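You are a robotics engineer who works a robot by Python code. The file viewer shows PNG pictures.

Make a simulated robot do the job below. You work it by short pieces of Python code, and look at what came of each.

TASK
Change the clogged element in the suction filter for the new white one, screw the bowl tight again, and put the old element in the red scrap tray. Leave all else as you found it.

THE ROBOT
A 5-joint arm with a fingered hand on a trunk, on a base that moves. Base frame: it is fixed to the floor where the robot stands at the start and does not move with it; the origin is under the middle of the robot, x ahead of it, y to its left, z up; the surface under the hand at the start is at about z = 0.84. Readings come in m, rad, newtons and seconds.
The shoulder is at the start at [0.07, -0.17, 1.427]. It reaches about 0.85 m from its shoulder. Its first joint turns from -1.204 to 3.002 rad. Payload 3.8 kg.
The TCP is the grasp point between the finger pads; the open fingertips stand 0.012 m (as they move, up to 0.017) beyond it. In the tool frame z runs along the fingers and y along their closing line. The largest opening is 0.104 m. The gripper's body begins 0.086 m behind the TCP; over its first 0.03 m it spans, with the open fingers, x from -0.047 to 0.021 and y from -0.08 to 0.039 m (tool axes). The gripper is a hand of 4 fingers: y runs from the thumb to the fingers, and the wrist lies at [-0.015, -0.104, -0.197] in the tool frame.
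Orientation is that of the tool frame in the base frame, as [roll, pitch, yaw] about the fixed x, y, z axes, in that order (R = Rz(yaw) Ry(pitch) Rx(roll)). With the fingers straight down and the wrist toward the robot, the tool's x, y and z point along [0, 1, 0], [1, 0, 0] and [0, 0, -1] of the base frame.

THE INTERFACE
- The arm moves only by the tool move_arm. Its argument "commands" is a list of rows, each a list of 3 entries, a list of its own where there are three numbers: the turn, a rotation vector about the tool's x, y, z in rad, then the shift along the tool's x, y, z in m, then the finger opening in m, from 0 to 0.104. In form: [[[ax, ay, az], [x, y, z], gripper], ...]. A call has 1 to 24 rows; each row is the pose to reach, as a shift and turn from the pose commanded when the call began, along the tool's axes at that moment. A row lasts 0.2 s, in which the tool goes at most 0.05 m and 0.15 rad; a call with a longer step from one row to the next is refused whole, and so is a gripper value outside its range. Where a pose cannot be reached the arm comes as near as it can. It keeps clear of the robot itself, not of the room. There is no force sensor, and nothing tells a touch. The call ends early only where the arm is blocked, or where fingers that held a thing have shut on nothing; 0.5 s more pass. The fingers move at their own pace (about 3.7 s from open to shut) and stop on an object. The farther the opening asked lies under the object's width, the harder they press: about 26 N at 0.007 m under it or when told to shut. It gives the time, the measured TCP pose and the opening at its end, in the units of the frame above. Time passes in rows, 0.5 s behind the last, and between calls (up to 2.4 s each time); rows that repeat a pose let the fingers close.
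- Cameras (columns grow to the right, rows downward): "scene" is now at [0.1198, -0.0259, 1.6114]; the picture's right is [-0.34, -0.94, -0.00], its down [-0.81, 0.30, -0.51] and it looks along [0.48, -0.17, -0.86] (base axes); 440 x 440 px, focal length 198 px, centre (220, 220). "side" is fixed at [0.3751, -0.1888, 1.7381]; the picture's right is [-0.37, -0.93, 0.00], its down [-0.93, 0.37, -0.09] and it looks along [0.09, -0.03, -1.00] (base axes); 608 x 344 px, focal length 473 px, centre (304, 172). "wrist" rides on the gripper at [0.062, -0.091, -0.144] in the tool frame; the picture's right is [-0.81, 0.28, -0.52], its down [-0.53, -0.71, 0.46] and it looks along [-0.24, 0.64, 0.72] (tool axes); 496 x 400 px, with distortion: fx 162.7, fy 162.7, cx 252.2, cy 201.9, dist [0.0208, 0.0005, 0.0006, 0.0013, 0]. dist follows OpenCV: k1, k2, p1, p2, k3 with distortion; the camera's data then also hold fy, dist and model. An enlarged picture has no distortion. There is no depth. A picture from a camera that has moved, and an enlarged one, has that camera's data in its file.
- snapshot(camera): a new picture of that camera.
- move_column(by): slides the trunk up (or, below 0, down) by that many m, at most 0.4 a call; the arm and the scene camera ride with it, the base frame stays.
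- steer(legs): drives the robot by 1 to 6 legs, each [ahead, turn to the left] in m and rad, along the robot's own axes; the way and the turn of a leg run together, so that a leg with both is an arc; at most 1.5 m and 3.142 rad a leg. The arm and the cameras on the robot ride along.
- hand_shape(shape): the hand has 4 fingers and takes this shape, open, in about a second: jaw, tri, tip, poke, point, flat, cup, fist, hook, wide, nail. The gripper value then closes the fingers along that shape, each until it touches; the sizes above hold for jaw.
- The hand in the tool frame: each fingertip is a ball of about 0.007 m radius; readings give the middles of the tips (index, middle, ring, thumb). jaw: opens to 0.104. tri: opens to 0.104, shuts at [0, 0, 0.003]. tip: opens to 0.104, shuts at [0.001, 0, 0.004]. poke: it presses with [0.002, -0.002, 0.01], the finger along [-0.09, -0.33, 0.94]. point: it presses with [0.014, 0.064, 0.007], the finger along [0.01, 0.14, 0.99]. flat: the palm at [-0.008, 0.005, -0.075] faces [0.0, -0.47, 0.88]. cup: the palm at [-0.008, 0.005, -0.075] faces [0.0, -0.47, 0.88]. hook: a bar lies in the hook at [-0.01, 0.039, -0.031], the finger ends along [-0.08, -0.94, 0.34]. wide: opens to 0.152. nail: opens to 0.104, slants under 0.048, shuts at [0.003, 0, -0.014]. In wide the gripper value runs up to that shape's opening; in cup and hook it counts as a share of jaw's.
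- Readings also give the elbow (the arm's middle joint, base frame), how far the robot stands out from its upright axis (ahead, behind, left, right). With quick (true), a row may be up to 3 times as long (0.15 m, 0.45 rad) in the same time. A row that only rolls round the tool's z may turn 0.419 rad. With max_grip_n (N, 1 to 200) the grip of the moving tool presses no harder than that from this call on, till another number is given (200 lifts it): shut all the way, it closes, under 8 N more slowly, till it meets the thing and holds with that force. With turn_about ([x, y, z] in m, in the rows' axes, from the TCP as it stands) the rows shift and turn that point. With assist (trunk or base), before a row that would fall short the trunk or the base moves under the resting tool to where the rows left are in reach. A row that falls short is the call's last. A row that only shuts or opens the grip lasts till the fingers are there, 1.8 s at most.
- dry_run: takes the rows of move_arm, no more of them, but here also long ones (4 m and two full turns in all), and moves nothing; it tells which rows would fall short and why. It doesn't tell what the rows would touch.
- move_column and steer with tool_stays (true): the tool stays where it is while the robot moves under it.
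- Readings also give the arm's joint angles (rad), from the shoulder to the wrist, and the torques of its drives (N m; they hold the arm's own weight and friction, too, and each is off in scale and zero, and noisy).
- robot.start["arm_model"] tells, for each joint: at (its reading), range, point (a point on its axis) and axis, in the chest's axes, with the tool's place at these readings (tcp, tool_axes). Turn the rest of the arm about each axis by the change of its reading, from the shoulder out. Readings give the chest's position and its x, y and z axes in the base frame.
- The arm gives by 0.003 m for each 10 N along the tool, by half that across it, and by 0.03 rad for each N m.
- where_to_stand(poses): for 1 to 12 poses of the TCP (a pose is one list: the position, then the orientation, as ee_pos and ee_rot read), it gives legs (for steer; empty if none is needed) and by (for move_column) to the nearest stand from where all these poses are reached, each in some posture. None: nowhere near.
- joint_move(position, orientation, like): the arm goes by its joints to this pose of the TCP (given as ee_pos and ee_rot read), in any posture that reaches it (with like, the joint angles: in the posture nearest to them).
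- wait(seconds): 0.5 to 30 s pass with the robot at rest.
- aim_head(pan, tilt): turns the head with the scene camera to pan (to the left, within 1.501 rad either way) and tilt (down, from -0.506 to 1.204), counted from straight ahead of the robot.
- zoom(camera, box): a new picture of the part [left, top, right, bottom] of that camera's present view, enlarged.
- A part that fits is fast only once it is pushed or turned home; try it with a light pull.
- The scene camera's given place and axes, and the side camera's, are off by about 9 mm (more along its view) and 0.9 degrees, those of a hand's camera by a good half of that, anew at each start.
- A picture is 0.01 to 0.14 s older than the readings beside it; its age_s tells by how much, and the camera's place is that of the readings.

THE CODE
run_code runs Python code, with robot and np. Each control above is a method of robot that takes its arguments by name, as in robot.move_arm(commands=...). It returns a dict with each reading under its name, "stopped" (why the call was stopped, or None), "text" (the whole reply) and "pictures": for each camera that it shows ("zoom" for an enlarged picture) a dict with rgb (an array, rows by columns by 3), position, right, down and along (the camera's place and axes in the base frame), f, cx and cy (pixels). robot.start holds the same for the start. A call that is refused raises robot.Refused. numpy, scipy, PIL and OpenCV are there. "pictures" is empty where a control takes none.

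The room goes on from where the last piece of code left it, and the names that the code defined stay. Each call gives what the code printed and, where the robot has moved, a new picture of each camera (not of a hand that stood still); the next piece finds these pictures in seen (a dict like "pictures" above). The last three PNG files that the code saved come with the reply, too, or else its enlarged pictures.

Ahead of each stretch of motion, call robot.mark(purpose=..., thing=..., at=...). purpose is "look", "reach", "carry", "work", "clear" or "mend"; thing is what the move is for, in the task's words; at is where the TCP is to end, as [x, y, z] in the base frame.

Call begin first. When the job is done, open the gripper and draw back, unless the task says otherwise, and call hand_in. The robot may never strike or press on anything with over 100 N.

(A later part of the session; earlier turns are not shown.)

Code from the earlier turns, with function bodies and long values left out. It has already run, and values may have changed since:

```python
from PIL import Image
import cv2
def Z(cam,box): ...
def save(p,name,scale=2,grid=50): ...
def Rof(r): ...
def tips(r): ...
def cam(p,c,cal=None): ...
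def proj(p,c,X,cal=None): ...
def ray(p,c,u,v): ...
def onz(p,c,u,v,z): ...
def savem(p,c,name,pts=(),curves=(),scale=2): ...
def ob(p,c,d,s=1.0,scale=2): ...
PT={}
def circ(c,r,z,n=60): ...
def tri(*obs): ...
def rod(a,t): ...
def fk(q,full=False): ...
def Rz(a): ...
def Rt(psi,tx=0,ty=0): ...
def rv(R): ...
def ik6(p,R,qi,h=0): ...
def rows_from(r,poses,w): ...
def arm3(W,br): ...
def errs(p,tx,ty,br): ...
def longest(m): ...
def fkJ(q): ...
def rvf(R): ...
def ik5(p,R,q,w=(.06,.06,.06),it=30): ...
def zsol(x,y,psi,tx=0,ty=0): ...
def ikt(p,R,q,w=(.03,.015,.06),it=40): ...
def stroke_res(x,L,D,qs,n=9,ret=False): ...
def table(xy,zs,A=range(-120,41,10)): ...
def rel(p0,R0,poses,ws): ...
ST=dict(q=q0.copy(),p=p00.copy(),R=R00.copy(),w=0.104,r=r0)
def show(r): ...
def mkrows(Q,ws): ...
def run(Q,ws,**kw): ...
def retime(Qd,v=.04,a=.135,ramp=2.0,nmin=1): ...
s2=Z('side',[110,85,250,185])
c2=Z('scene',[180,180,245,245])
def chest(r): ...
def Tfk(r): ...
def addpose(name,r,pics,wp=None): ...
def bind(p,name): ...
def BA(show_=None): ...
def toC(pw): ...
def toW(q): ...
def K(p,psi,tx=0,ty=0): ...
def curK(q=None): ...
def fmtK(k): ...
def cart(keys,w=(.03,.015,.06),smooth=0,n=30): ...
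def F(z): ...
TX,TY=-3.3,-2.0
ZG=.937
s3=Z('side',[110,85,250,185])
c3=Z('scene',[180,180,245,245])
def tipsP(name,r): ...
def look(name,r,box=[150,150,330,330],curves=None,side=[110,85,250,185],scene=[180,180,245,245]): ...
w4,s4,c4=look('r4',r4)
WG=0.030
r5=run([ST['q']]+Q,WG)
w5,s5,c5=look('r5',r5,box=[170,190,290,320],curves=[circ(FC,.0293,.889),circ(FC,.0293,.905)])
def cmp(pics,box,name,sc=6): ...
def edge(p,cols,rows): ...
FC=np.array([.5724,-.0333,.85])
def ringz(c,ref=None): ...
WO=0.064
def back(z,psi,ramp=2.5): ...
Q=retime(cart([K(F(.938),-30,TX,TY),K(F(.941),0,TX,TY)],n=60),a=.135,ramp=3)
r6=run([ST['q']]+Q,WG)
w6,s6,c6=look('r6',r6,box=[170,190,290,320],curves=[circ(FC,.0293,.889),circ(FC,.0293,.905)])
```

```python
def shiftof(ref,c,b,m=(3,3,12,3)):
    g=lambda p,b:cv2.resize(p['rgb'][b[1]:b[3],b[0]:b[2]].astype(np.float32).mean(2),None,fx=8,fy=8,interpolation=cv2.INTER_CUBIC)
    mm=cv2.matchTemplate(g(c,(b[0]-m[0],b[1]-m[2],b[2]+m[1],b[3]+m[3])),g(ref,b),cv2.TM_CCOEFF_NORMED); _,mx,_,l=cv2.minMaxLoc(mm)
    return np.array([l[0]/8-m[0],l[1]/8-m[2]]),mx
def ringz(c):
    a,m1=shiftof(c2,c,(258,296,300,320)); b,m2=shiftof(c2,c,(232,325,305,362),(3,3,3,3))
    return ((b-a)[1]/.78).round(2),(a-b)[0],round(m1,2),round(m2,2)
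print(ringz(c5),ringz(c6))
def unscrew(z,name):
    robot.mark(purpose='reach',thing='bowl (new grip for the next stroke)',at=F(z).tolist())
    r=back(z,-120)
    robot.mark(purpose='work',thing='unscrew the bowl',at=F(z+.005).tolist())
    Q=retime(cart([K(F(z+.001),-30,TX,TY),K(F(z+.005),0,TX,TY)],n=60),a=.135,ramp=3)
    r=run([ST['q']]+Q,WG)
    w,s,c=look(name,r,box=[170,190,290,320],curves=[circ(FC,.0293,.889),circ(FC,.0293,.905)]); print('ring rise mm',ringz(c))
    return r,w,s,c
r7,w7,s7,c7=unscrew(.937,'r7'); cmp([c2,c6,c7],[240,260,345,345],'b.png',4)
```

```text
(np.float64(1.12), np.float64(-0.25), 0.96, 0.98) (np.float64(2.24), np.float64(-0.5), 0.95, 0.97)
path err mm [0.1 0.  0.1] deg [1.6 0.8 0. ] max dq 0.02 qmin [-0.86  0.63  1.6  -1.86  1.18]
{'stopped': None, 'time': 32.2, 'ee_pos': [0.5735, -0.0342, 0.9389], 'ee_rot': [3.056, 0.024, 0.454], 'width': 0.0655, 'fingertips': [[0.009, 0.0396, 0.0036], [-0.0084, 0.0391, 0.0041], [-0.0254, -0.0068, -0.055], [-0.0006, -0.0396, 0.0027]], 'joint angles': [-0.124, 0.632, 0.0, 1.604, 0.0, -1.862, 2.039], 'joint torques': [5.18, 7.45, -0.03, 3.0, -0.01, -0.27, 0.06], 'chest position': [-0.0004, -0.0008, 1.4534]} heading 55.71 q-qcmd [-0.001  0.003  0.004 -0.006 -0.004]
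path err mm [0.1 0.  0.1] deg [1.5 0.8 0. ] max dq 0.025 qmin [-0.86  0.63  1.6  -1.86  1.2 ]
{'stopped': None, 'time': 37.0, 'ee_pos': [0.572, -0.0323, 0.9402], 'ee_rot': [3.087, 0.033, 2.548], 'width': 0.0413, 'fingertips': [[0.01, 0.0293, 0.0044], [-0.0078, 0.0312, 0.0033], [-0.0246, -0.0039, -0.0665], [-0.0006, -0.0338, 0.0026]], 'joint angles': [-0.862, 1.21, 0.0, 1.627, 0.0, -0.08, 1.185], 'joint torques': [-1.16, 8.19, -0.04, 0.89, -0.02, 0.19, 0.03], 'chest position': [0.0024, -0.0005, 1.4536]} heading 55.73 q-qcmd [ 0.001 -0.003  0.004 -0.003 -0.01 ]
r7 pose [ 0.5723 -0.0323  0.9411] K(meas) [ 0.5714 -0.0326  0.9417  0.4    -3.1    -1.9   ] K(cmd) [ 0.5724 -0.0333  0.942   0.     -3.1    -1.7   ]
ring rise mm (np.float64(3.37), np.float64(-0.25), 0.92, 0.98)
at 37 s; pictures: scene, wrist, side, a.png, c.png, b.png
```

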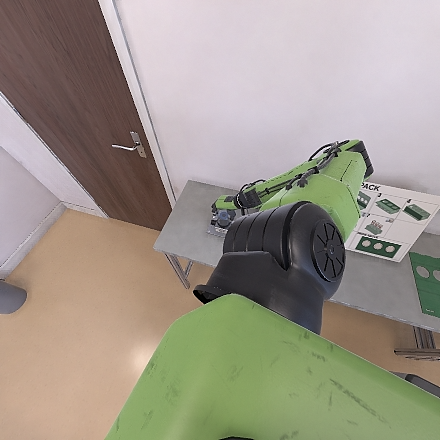

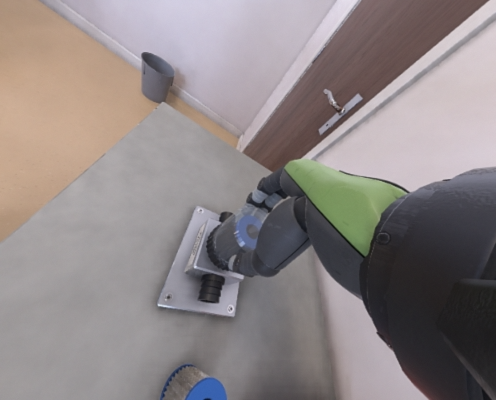

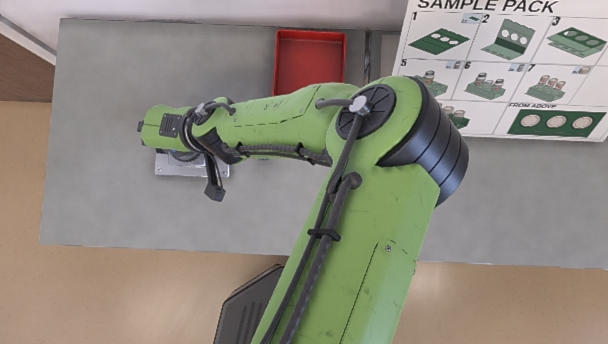

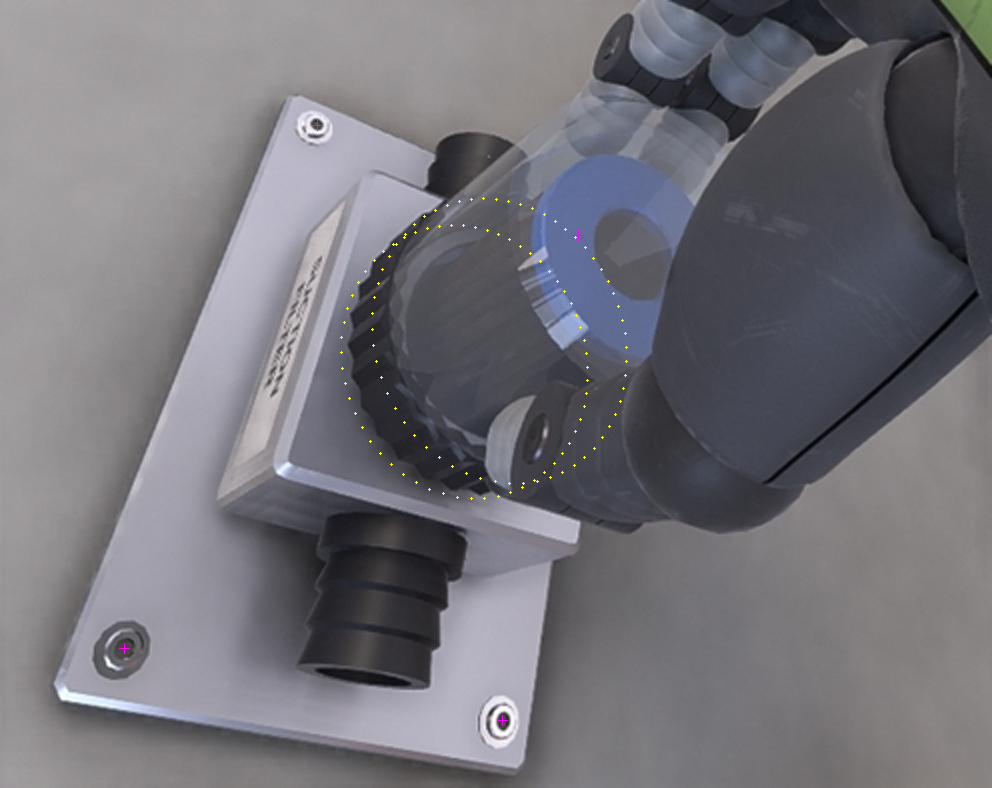

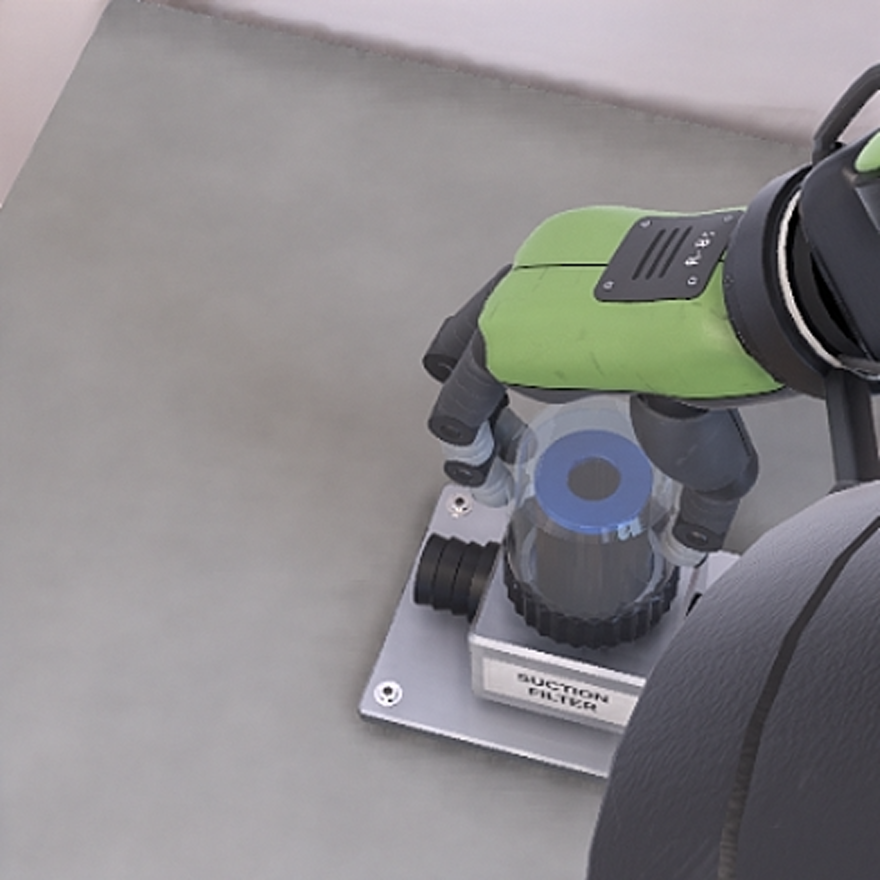

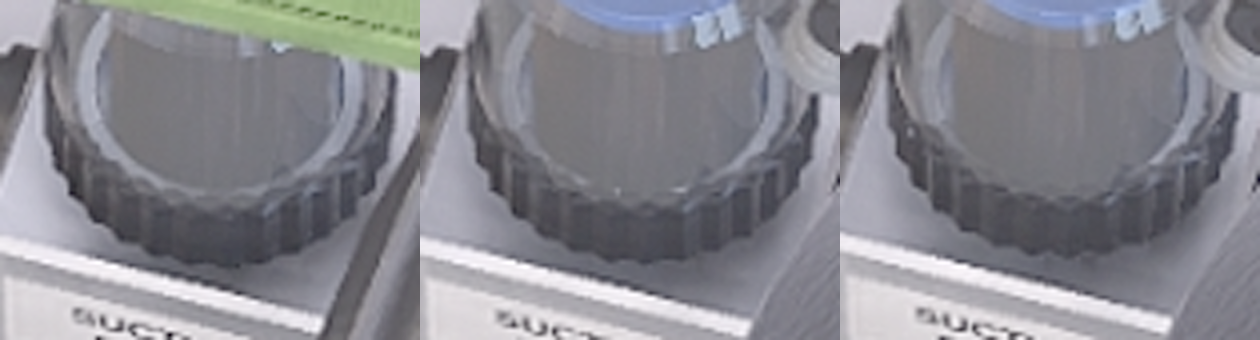

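```python
def unscrew(z,name):
    robot.mark(purpose='reach',thing='bowl (new grip for the next stroke)',at=F(z).tolist())
    r=back(z,-120)
    robot.mark(purpose='work',thing='unscrew the bowl',at=F(z+.006).tolist())
    Q=retime(cart([K(F(z+.002),-30,TX,TY),K(F(z+.006),0,TX,TY)],n=60),a=.135,ramp=3)
    r=run([ST['q']]+Q,WG)
    w,s,c=look(name,r,box=[170,190,290,320],curves=[circ(FC,.0293,.889),circ(FC,.0293,.905)]); print('ring rise mm',ringz(c))
    return r,w,s,c
r8,w8,s8,c8=unscrew(.938,'r8'); cmp([c2,c7,c8],[240,260,345,345],'b.png',4)
```

```text
path err mm [0.1 0.  0.1] deg [1.6 0.8 0. ] max dq 0.02 qmin [-0.86  0.63  1.6  -1.86  1.2 ]
{'stopped': None, 'time': 42.1, 'ee_pos': [0.5719, -0.0346, 0.9392], 'ee_rot': [3.053, 0.019, 0.457], 'width': 0.0666, 'fingertips': [[0.0091, 0.0395, 0.0045], [-0.0084, 0.0395, 0.0041], [-0.0257, -0.0067, -0.0559], [0.0002, -0.0412, 0.0029]], 'joint angles': [-0.131, 0.634, 0.0, 1.618, 0.0, -1.864, 2.04], 'joint torques': [4.51, 7.88, -0.22, 2.95, -0.03, -0.15, -0.01], 'chest position': [0.0002, -0.001, 1.4536]} heading 55.71 q-qcmd [-0.007  0.004  0.015 -0.005 -0.003]
path err mm [0.1 0.  0.1] deg [1.9 1.1 0.1] max dq 0.025 qmin [-0.87  0.63  1.6  -1.86  1.22]
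{'stopped': None, 'time': 47.0, 'ee_pos': [0.5726, -0.0336, 0.9416], 'ee_rot': [3.097, 0.02, 2.55], 'width': 0.0414, 'fingertips': [[0.0091, 0.0295, 0.004], [-0.0088, 0.0295, 0.004], [-0.0252, -0.0042, -0.0661], [0.0, -0.0334, 0.003]], 'joint angles': [-0.874, 1.227, 0.0, 1.625, 0.0, -0.066, 1.208], 'joint torques': [1.79, 8.48, -0.19, 1.78, -0.02, 0.6, 0.09], 'chest position': [0.004, 0.0018, 1.4527]} heading 55.73 q-qcmd [-0.001 -0.003  0.001  0.004 -0.01 ]
r8 pose [ 0.573  -0.0326  0.9416] K(meas) [ 0.5707 -0.0335  0.9432  0.5    -2.7    -1.2   ] K(cmd) [ 0.5724 -0.0333  0.944   0.     -2.7    -1.1   ]
ring rise mm (np.float64(4.97), np.float64(-1.0), 0.91, 0.97)
at 47 s; pictures: scene, wrist, side, a.png, c.png, b.png
```

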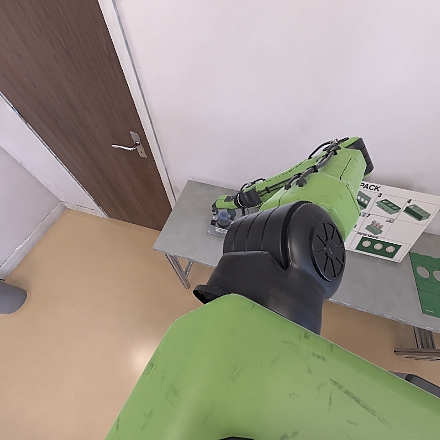

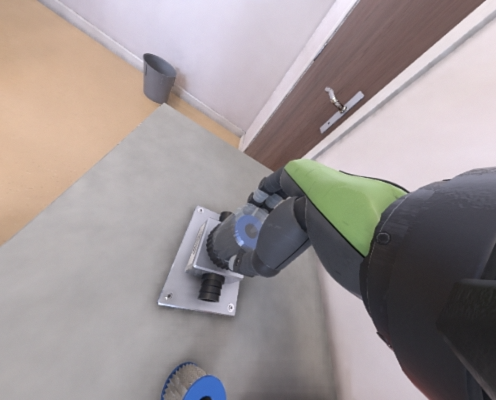

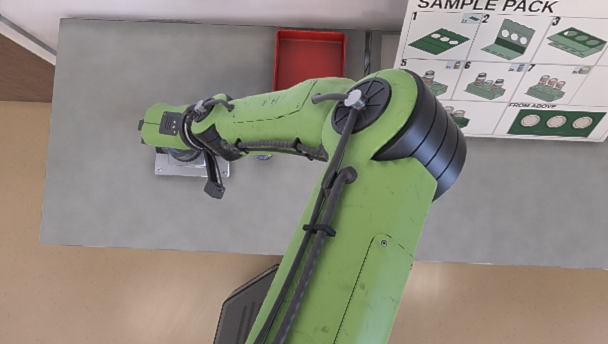

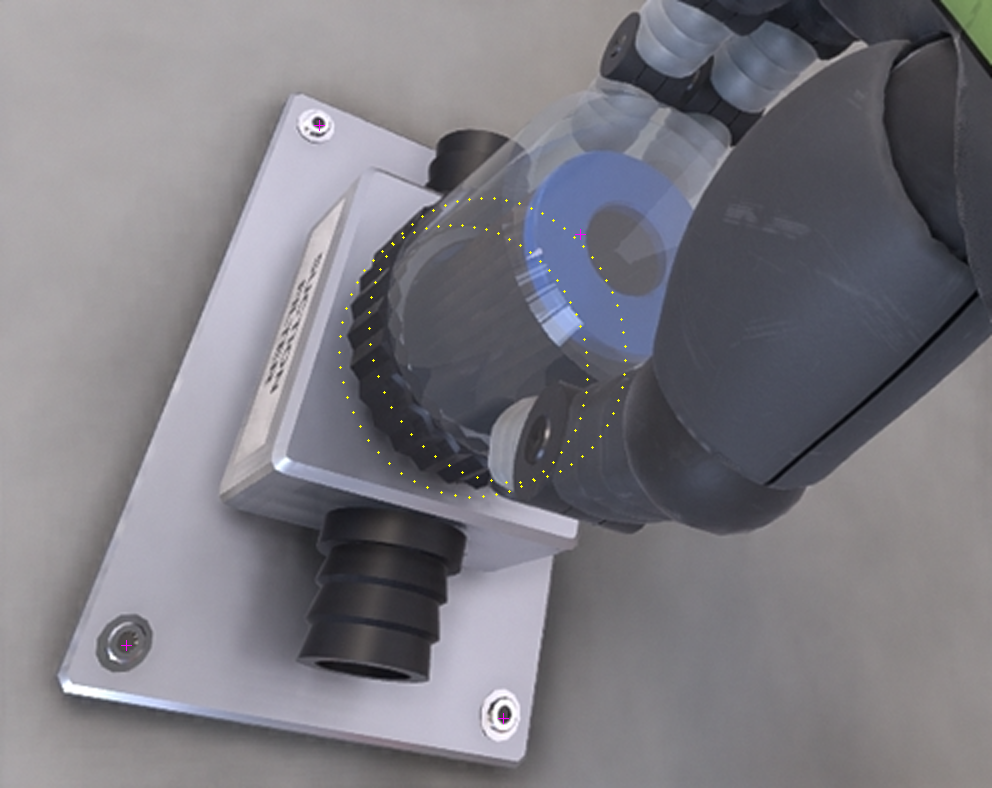

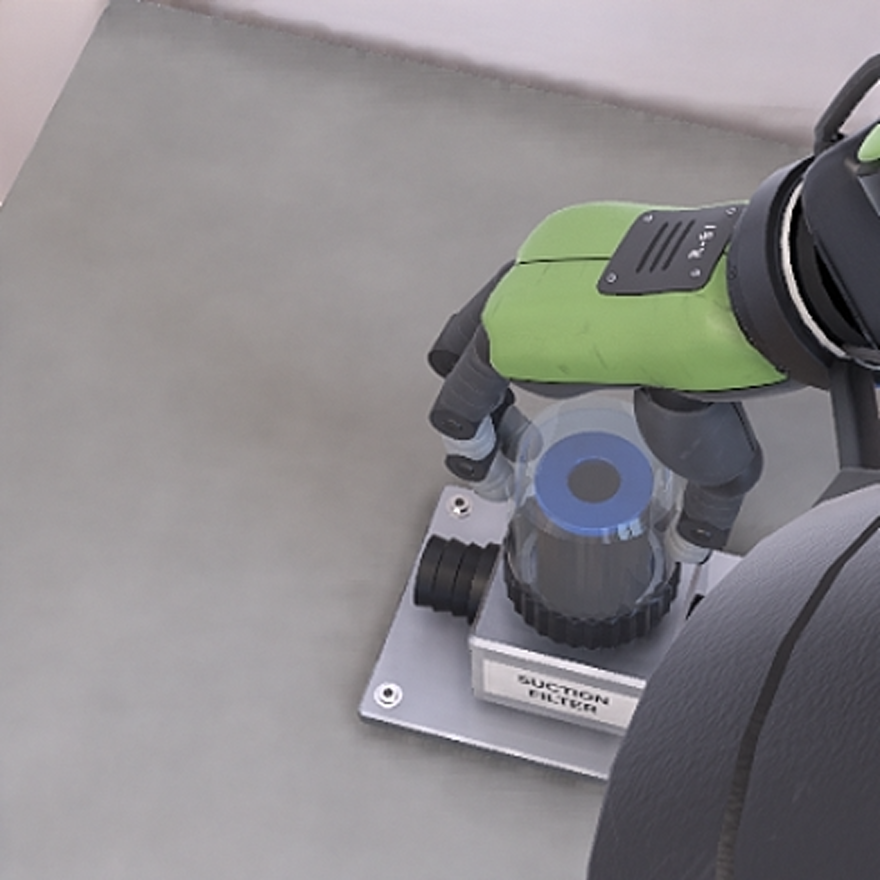

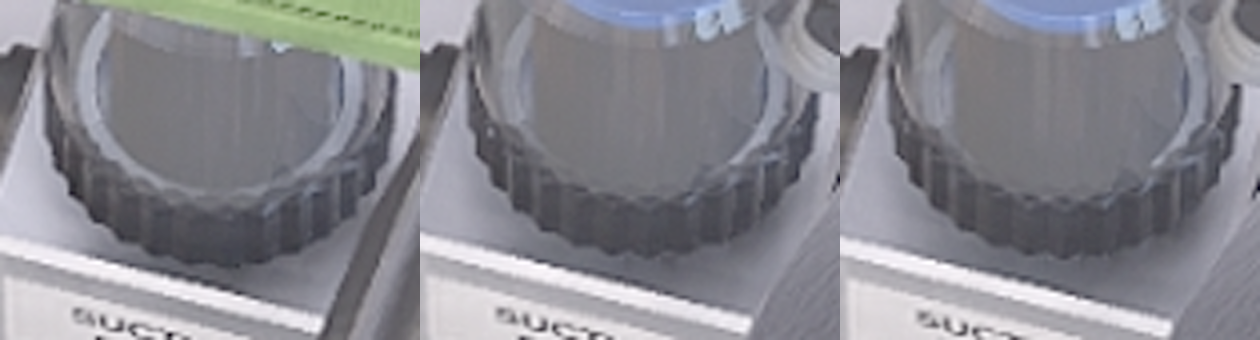

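```python
r9,w9,s9,c9=unscrew(.938,'r9'); cmp([c2,c8,c9],[240,260,345,345],'b.png',4)
```

```text
path err mm [0.1 0.  0.1] deg [1.6 0.8 0. ] max dq 0.021 qmin [-0.87  0.63  1.6  -1.86  1.22]
{'stopped': None, 'time': 52.0, 'ee_pos': [0.5725, -0.0341, 0.9397], 'ee_rot': [3.055, 0.022, 0.449], 'width': 0.0638, 'fingertips': [[0.0092, 0.0389, 0.0035], [-0.0081, 0.0389, 0.0037], [-0.0251, -0.0077, -0.0553], [0.0004, -0.0402, 0.0036]], 'joint angles': [-0.124, 0.632, 0.0, 1.613, 0.0, -1.869, 2.04], 'joint torques': [4.8, 7.77, -0.13, 3.21, -0.05, -0.26, -0.04], 'chest position': [-0.0003, -0.0, 1.4533]} heading 55.71 q-qcmd [-0.     0.002  0.01  -0.01  -0.003]
path err mm [0.1 0.  0.1] deg [1.9 1.1 0.1] max dq 0.025 qmin [-0.87  0.63  1.6  -1.86  1.22]
{'stopped': None, 'time': 57.1, 'ee_pos': [0.5745, -0.0325, 0.9426], 'ee_rot': [3.095, 0.022, 2.546], 'width': 0.0415, 'fingertips': [[0.0089, 0.0305, 0.0042], [-0.0091, 0.0293, 0.004], [-0.0249, -0.0042, -0.0651], [-0.0001, -0.0337, 0.0022]], 'joint angles': [-0.873, 1.229, 0.0, 1.623, 0.0, -0.068, 1.211], 'joint torques': [2.91, 10.17, -0.13, 0.41, -0.05, 0.18, 0.05], 'chest position': [0.0012, 0.0, 1.4528]} heading 55.73 q-qcmd [-0.    -0.001 -0.001  0.002 -0.007]
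r9 pose [ 0.5737 -0.0331  0.943 ] K(meas) [ 0.5723 -0.0339  0.9436  0.3    -2.7    -1.3   ] K(cmd) [ 0.5724 -0.0333  0.944   0.     -2.7    -1.1   ]
ring rise mm (np.float64(6.09), np.float64(-1.0), 0.91, 0.97)
at 57 s; pictures: scene, wrist, side, a.png, c.png, b.png
```

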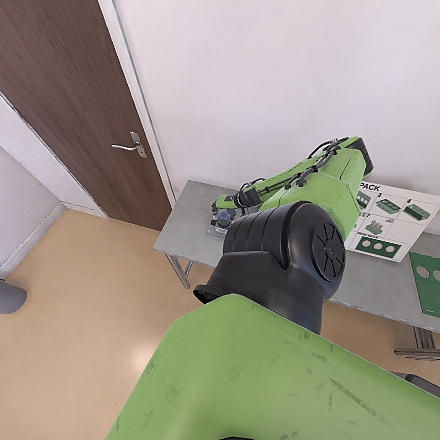

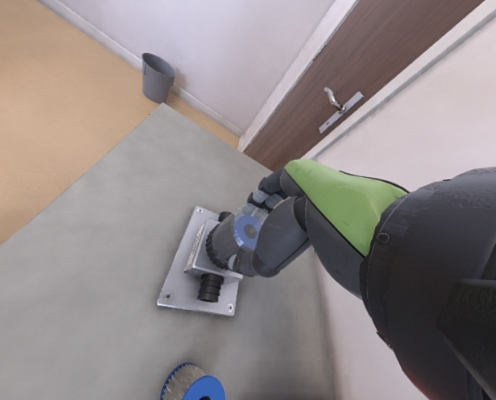

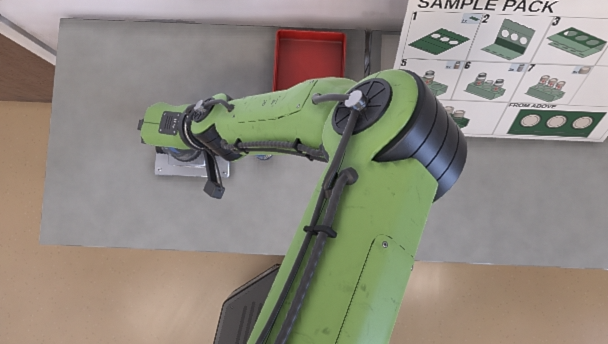

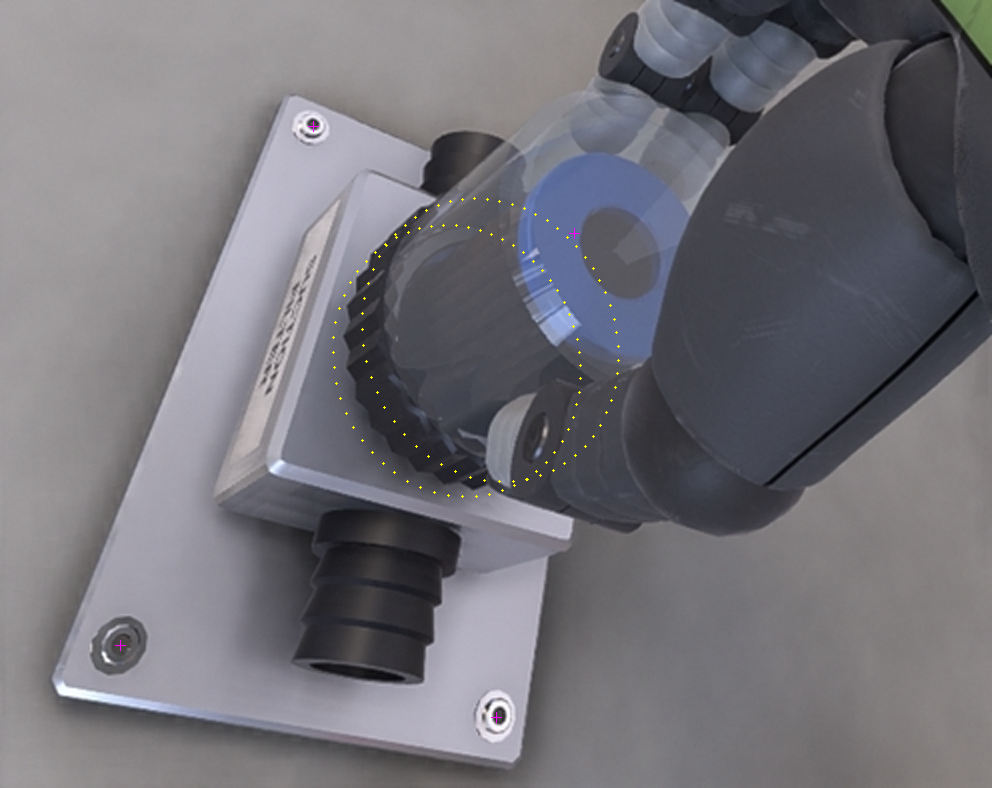

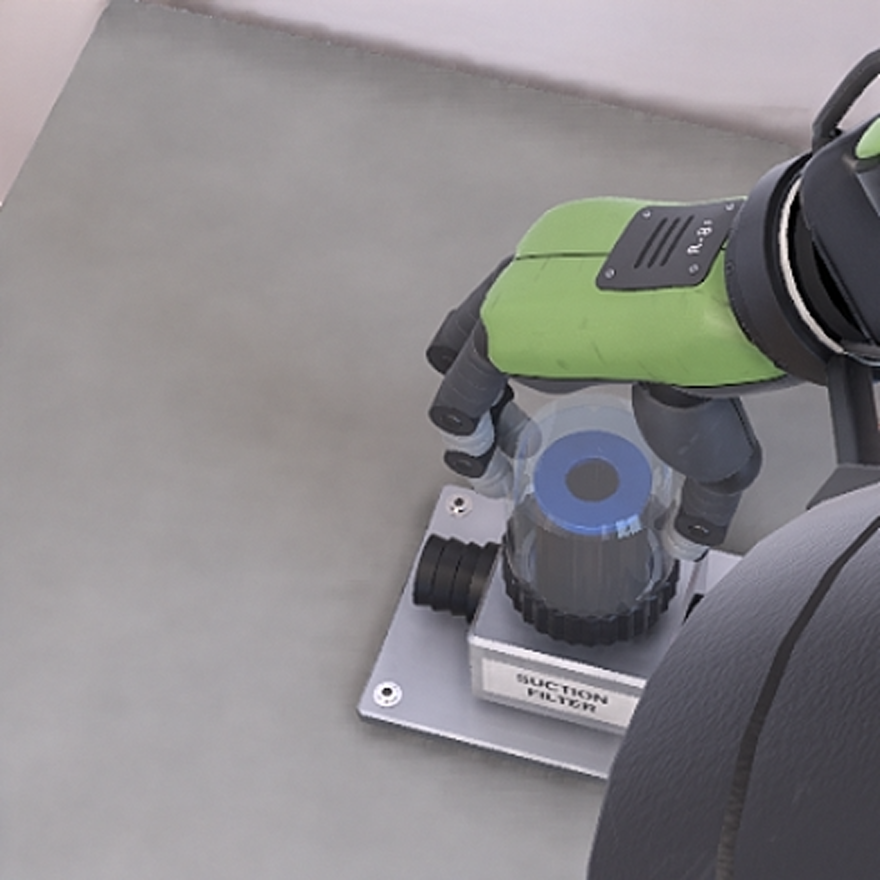

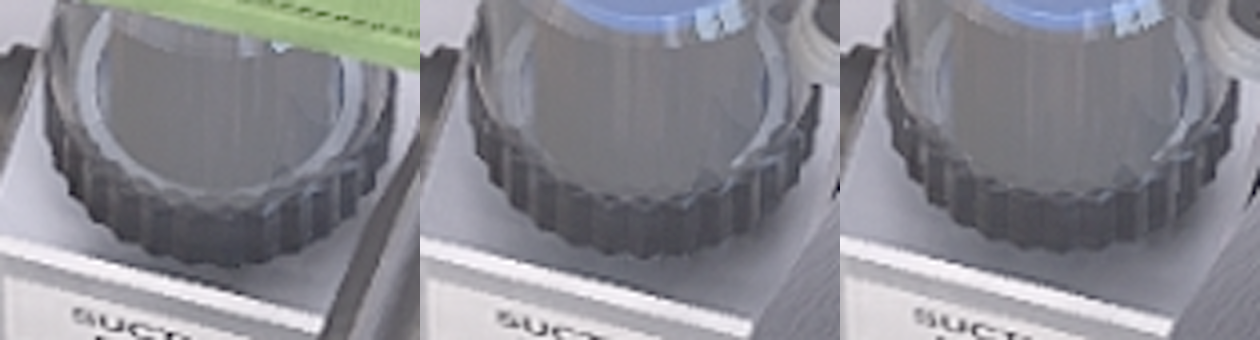

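```python
r10,w10,s10,c10=unscrew(.939,'r10'); cmp([c2,c9,c10],[240,260,345,345],'b.png',4)
```

```text
path err mm [0.1 0.  0.1] deg [1.7 0.9 0. ] max dq 0.021 qmin [-0.87  0.63  1.61 -1.86  1.22]
{'stopped': None, 'time': 61.8, 'ee_pos': [0.5727, -0.0334, 0.9413], 'ee_rot': [3.053, 0.021, 0.454], 'width': 0.0648, 'fingertips': [[0.009, 0.039, 0.0039], [-0.0091, 0.0391, 0.0039], [-0.0249, -0.0072, -0.0548], [-0.0003, -0.041, 0.0029]], 'joint angles': [-0.126, 0.634, 0.0, 1.613, 0.0, -1.864, 2.037], 'joint torques': [5.11, 7.46, -0.13, 3.03, -0.04, -0.28, 0.02], 'chest position': [0.0003, -0.0007, 1.4535]} heading 55.71 q-qcmd [-0.002  0.002  0.007 -0.002 -0.006]
path err mm [0.1 0.  0.1] deg [2.  1.3 0.1] max dq 0.025 qmin [-0.88  0.63  1.61 -1.86  1.23]
{'stopped': None, 'time': 66.8, 'ee_pos': [0.5733, -0.0327, 0.9428], 'ee_rot': [3.1, 0.009, 2.547], 'width': 0.0417, 'fingertips': [[0.01, 0.0298, 0.0039], [-0.0087, 0.0304, 0.0038], [-0.0261, -0.004, -0.0647], [0.0025, -0.0336, 0.0031]], 'joint angles': [-0.878, 1.234, 0.0, 1.625, 0.0, -0.063, 1.223], 'joint torques': [3.14, 10.23, -0.29, 0.84, -0.06, 0.32, 0.03], 'chest position': [0.0026, 0.0003, 1.4518]} heading 55.73 q-qcmd [-0.001 -0.004  0.001  0.002 -0.006]
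r10 pose [ 0.5725 -0.0329  0.9424] K(meas) [ 0.5706 -0.0335  0.944   0.2    -2.5    -0.8   ] K(cmd) [ 0.5724 -0.0333  0.9449  0.     -2.5    -0.9   ]
ring rise mm (np.float64(8.17), np.float64(-2.0), 0.9, 0.96)
at 67 s; pictures: scene, wrist, side, a.png, c.png, b.png
```

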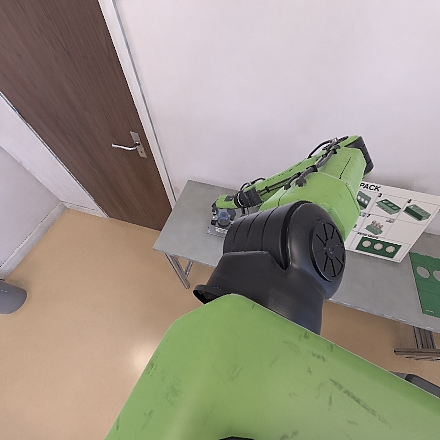

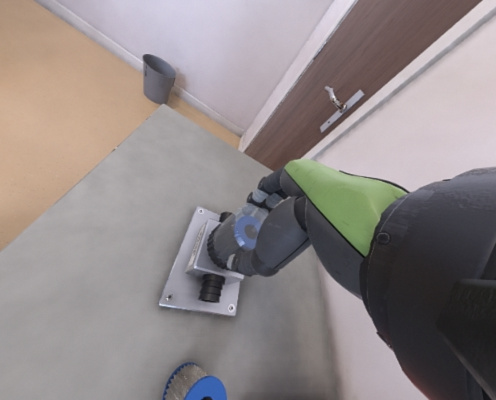

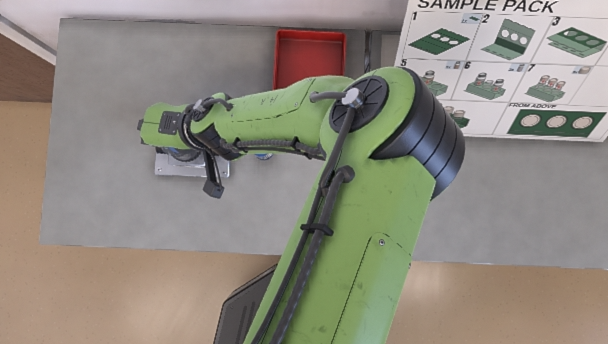

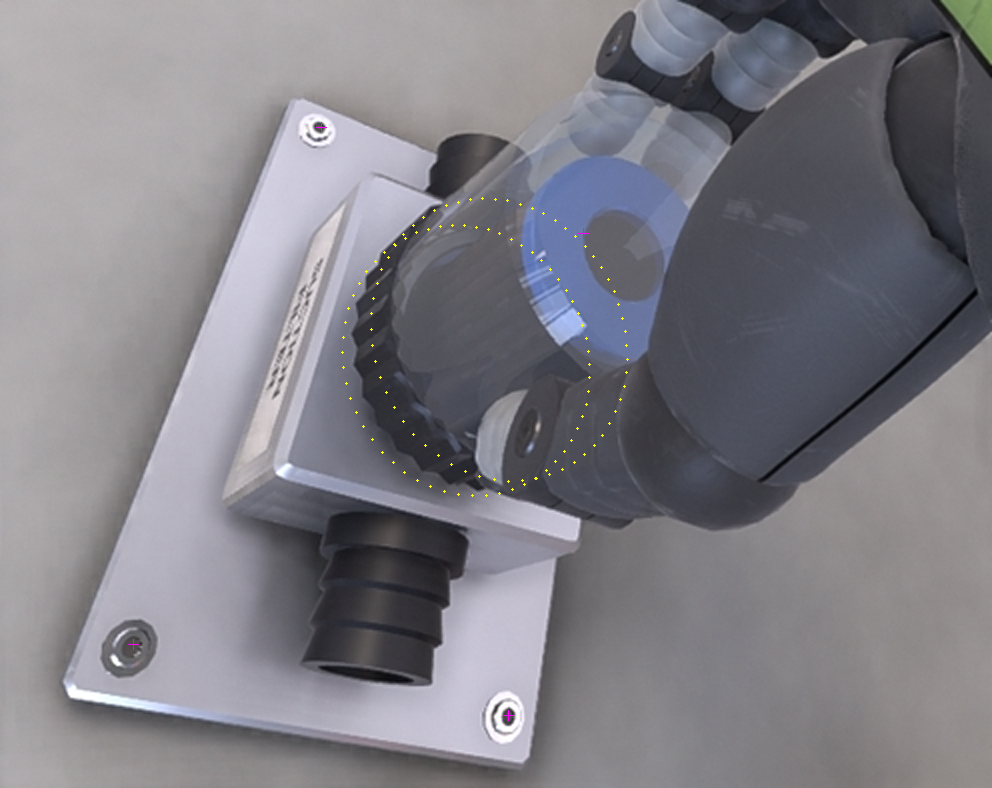

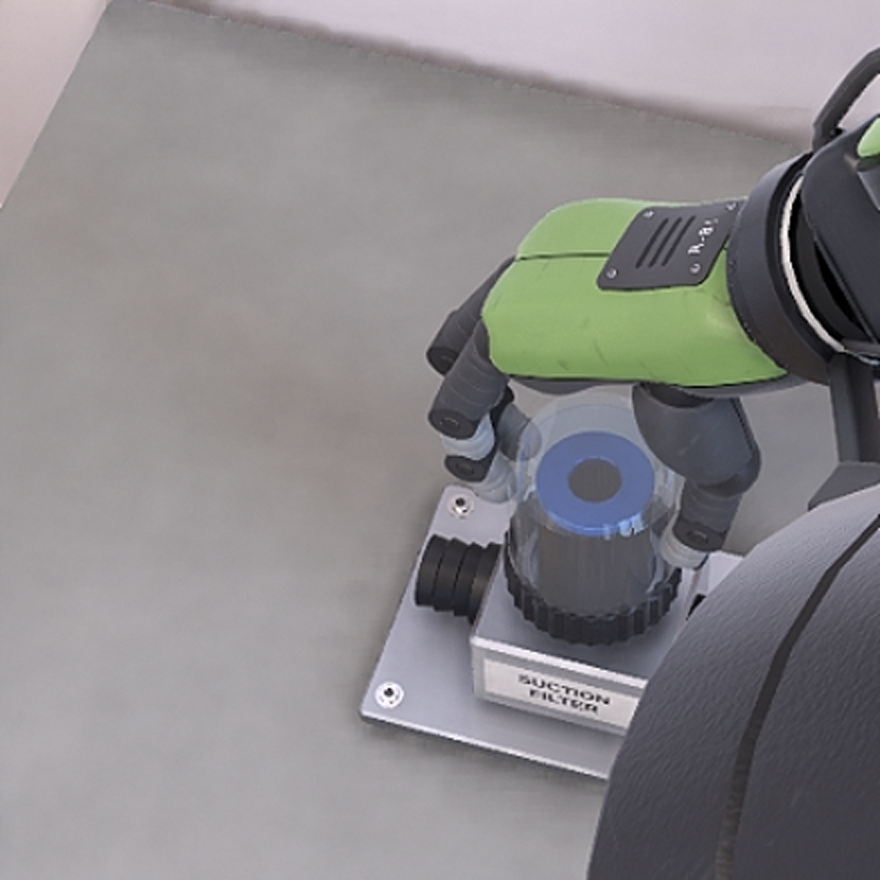

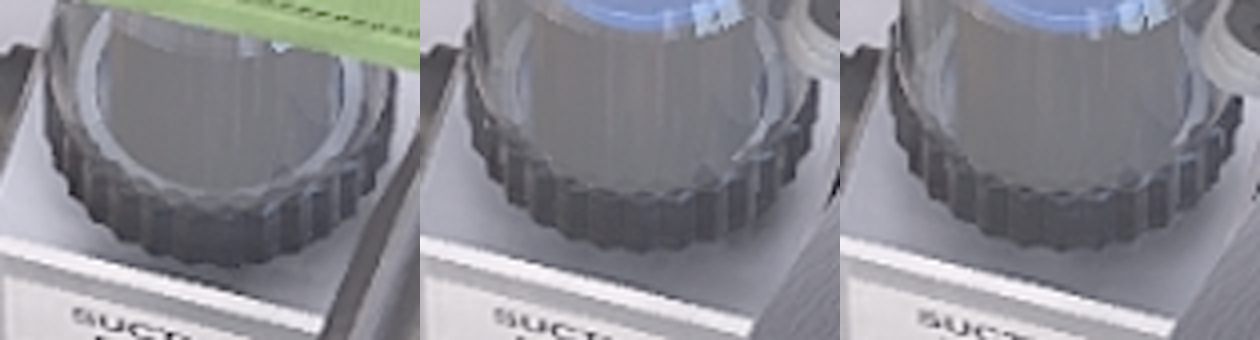

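```python
r11,w11,s11,c11=unscrew(.940,'r11'); cmp([c2,c10,c11],[240,260,345,345],'b.png',4)
```

```text
path err mm [0.1 0.  0.1] deg [1.7 0.9 0. ] max dq 0.021 qmin [-0.88  0.63  1.61 -1.87  1.23]
{'stopped': None, 'time': 71.7, 'ee_pos': [0.5726, -0.0331, 0.9428], 'ee_rot': [3.052, 0.021, 0.45], 'width': 0.0654, 'fingertips': [[0.0085, 0.0386, 0.0038], [-0.0089, 0.0394, 0.0046], [-0.0244, -0.0067, -0.0554], [0.0006, -0.0396, 0.0027]], 'joint angles': [-0.126, 0.635, 0.0, 1.616, 0.0, -1.873, 2.04], 'joint torques': [4.06, 7.39, -0.22, 2.97, -0.02, -0.18, 0.05], 'chest position': [0.0, -0.0005, 1.4526]} heading 55.71 q-qcmd [-0.001  0.002  0.006 -0.008 -0.004]
path err mm [0.1 0.  0.1] deg [2.2 1.5 0.1] max dq 0.025 qmin [-0.88  0.63  1.61 -1.87  1.24]
{'stopped': None, 'time': 76.6, 'ee_pos': [0.5738, -0.0319, 0.9428], 'ee_rot': [3.1, 0.008, 2.547], 'width': 0.0411, 'fingertips': [[0.009, 0.0302, 0.0037], [-0.0088, 0.03, 0.0037], [-0.0266, -0.0038, -0.0664], [0.0005, -0.0339, 0.0024]], 'joint angles': [-0.88, 1.241, 0.0, 1.621, 0.0, -0.054, 1.232], 'joint torques': [3.2, 9.36, -0.16, 0.83, -0.03, 0.13, -0.02], 'chest position': [0.0029, 0.0009, 1.4522]} heading 55.74 q-qcmd [ 0.002 -0.006 -0.003  0.007 -0.009]
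r11 pose [ 0.5731 -0.0322  0.9432] K(meas) [ 0.5717 -0.0333  0.9452  0.3    -2.5    -0.5   ] K(cmd) [ 0.5724 -0.0332  0.9459  0.     -2.3    -0.6   ]
ring rise mm (np.float64(9.46), np.float64(-2.25), 0.89, 0.96)
at 77 s; pictures: scene, wrist, side, a.png, c.png, b.png
```

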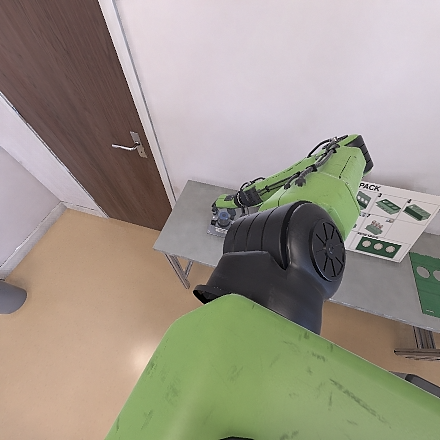

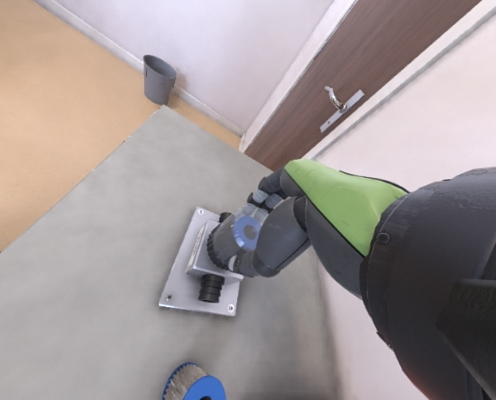

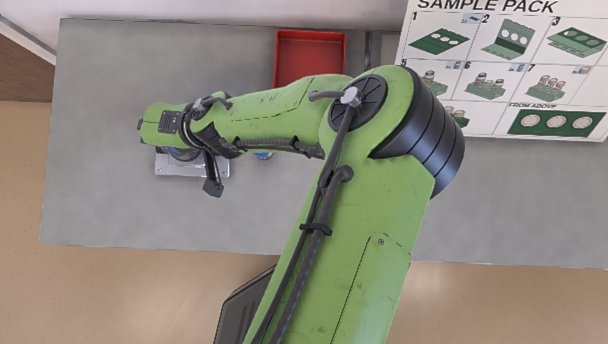

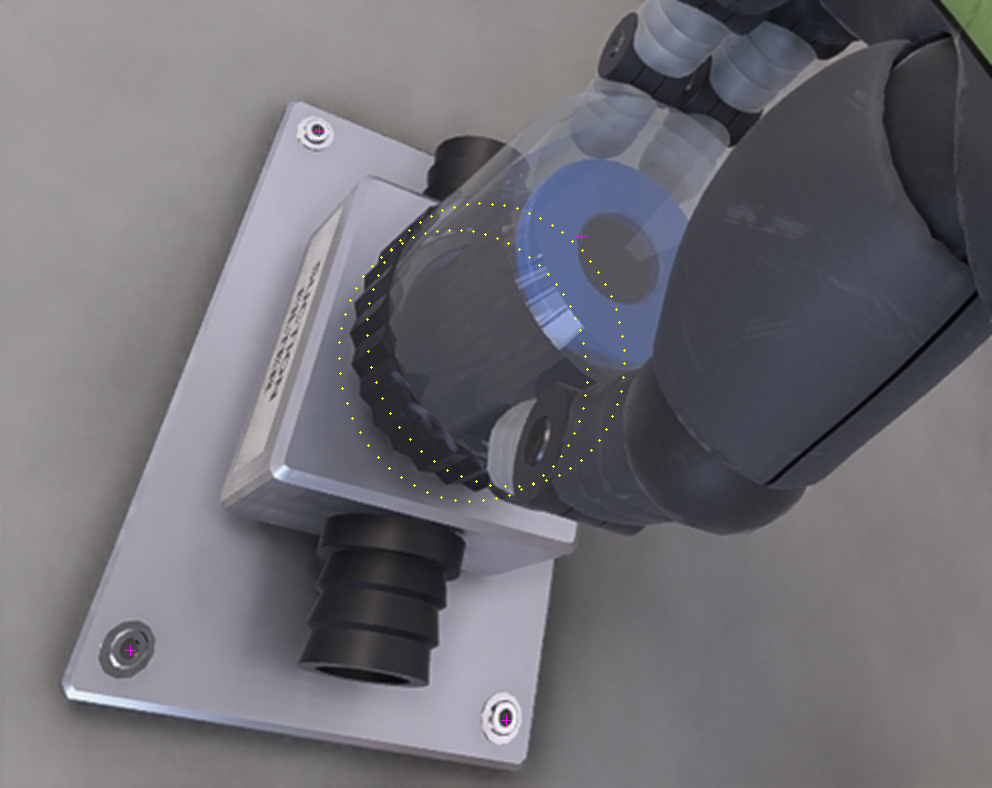

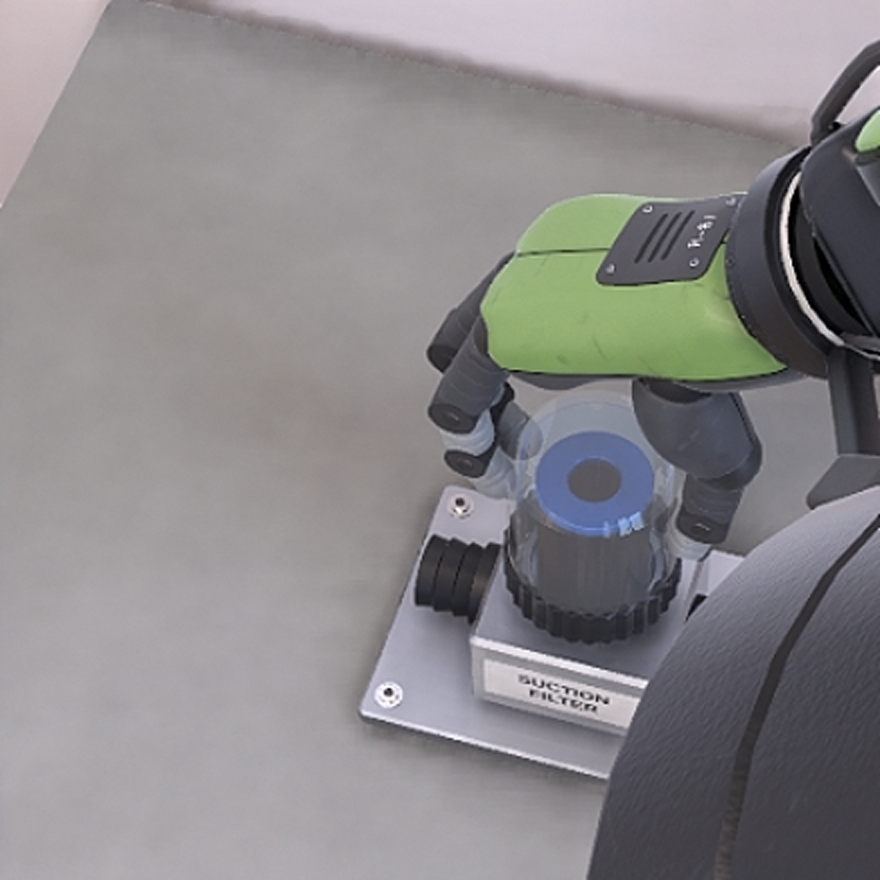

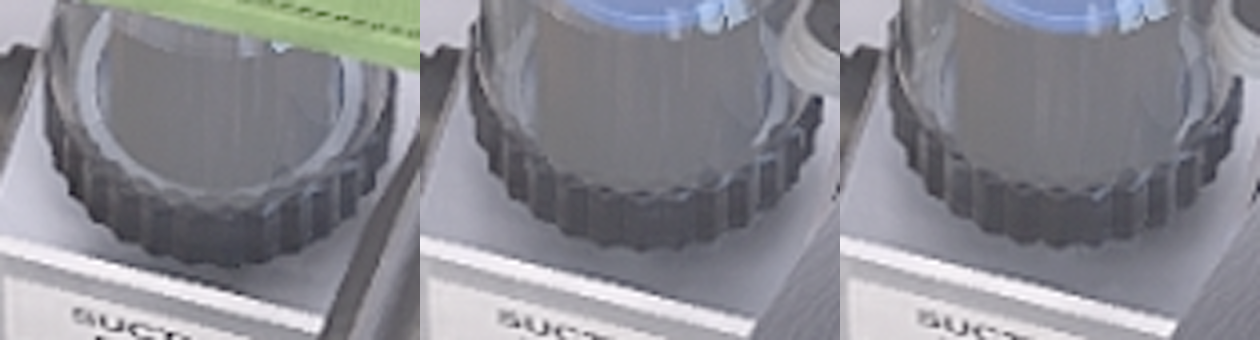

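```python
def unscrew(z,name,a=-116,b=4):
    robot.mark(purpose='reach',thing='bowl (new grip for the next stroke)',at=F(z).tolist())
    r=back(z,a)
    robot.mark(purpose='work',thing='unscrew the bowl',at=F(z+.006).tolist())
    Q=retime(cart([K(F(z+.002),b-30,TX,TY),K(F(z+.006),b,TX,TY)],n=60),a=.135,ramp=3)
    r=run([ST['q']]+Q,WG)
    w,s,c=look(name,r,box=[170,190,290,320],curves=[circ(FC,.0293,.889),circ(FC,.0293,.905)]); print('ring rise mm',ringz(c))
    return r,w,s,c
def ringz(c):
    a,m1=shiftof(c2,c,(258,296,300,320),(4,3,18,3)); b,m2=shiftof(c2,c,(232,325,305,362),(3,3,3,3))
    return ((b-a)[1]/.78).round(2),(a-b)[0],round(m1,2),round(m2,2)
r12,w12,s12,c12=unscrew(.942,'r12'); cmp([c2,c11,c12],[240,260,345,345],'b.png',4)
```

```text
path err mm [0.1 0.  0.1] deg [1.6 0.7 0. ] max dq 0.02 qmin [-0.88  0.65  1.62 -1.84  1.24]
{'stopped': None, 'time': 81.6, 'ee_pos': [0.5724, -0.0338, 0.943], 'ee_rot': [3.056, 0.023, 0.518], 'width': 0.0659, 'fingertips': [[0.0092, 0.0386, 0.0037], [-0.0081, 0.0396, 0.0045], [-0.0249, -0.0079, -0.0553], [0.0004, -0.0399, 0.0034]], 'joint angles': [-0.154, 0.648, 0.0, 1.648, 0.0, -1.841, 2.002], 'joint torques': [4.55, 7.49, -0.13, 2.99, -0.04, -0.25, 0.02], 'chest position': [-0.0006, -0.0006, 1.4526]} heading 55.71 q-qcmd [-0.001  0.003  0.004 -0.004 -0.   ]
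path err mm [0.1 0.  0.2] deg [2.5 1.9 0.1] max dq 0.025 qmin [-0.89  0.65  1.6  -1.84  1.2 ]
{'stopped': None, 'time': 86.4, 'ee_pos': [0.5729, -0.0332, 0.9454], 'ee_rot': [3.09, 0.011, 2.621], 'width': 0.0399, 'fingertips': [[0.0098, 0.0305, 0.0041], [-0.0089, 0.0308, 0.0049], [-0.026, -0.004, -0.065], [0.0016, -0.0336, 0.0029]], 'joint angles': [-0.887, 1.251, 0.0, 1.6, 0.0, 0.012, 1.183], 'joint torques': [1.44, 9.73, -0.11, 0.41, -0.04, 0.38, 0.06], 'chest position': [0.0029, 0.0001, 1.4538]} heading 55.74 q-qcmd [ 0.002 -0.01  -0.003  0.009 -0.015]
r12 pose [ 0.5727 -0.0333  0.9459] K(meas) [ 0.5708 -0.0338  0.9465  4.5    -3.     -0.8   ] K(cmd) [ 0.5724 -0.0333  0.9479  4.     -2.7    -0.8   ]
ring rise mm (np.float64(10.74), np.float64(-2.375), 0.89, 0.95)
at 86 s; pictures: scene, wrist, side, a.png, c.png, b.png
```

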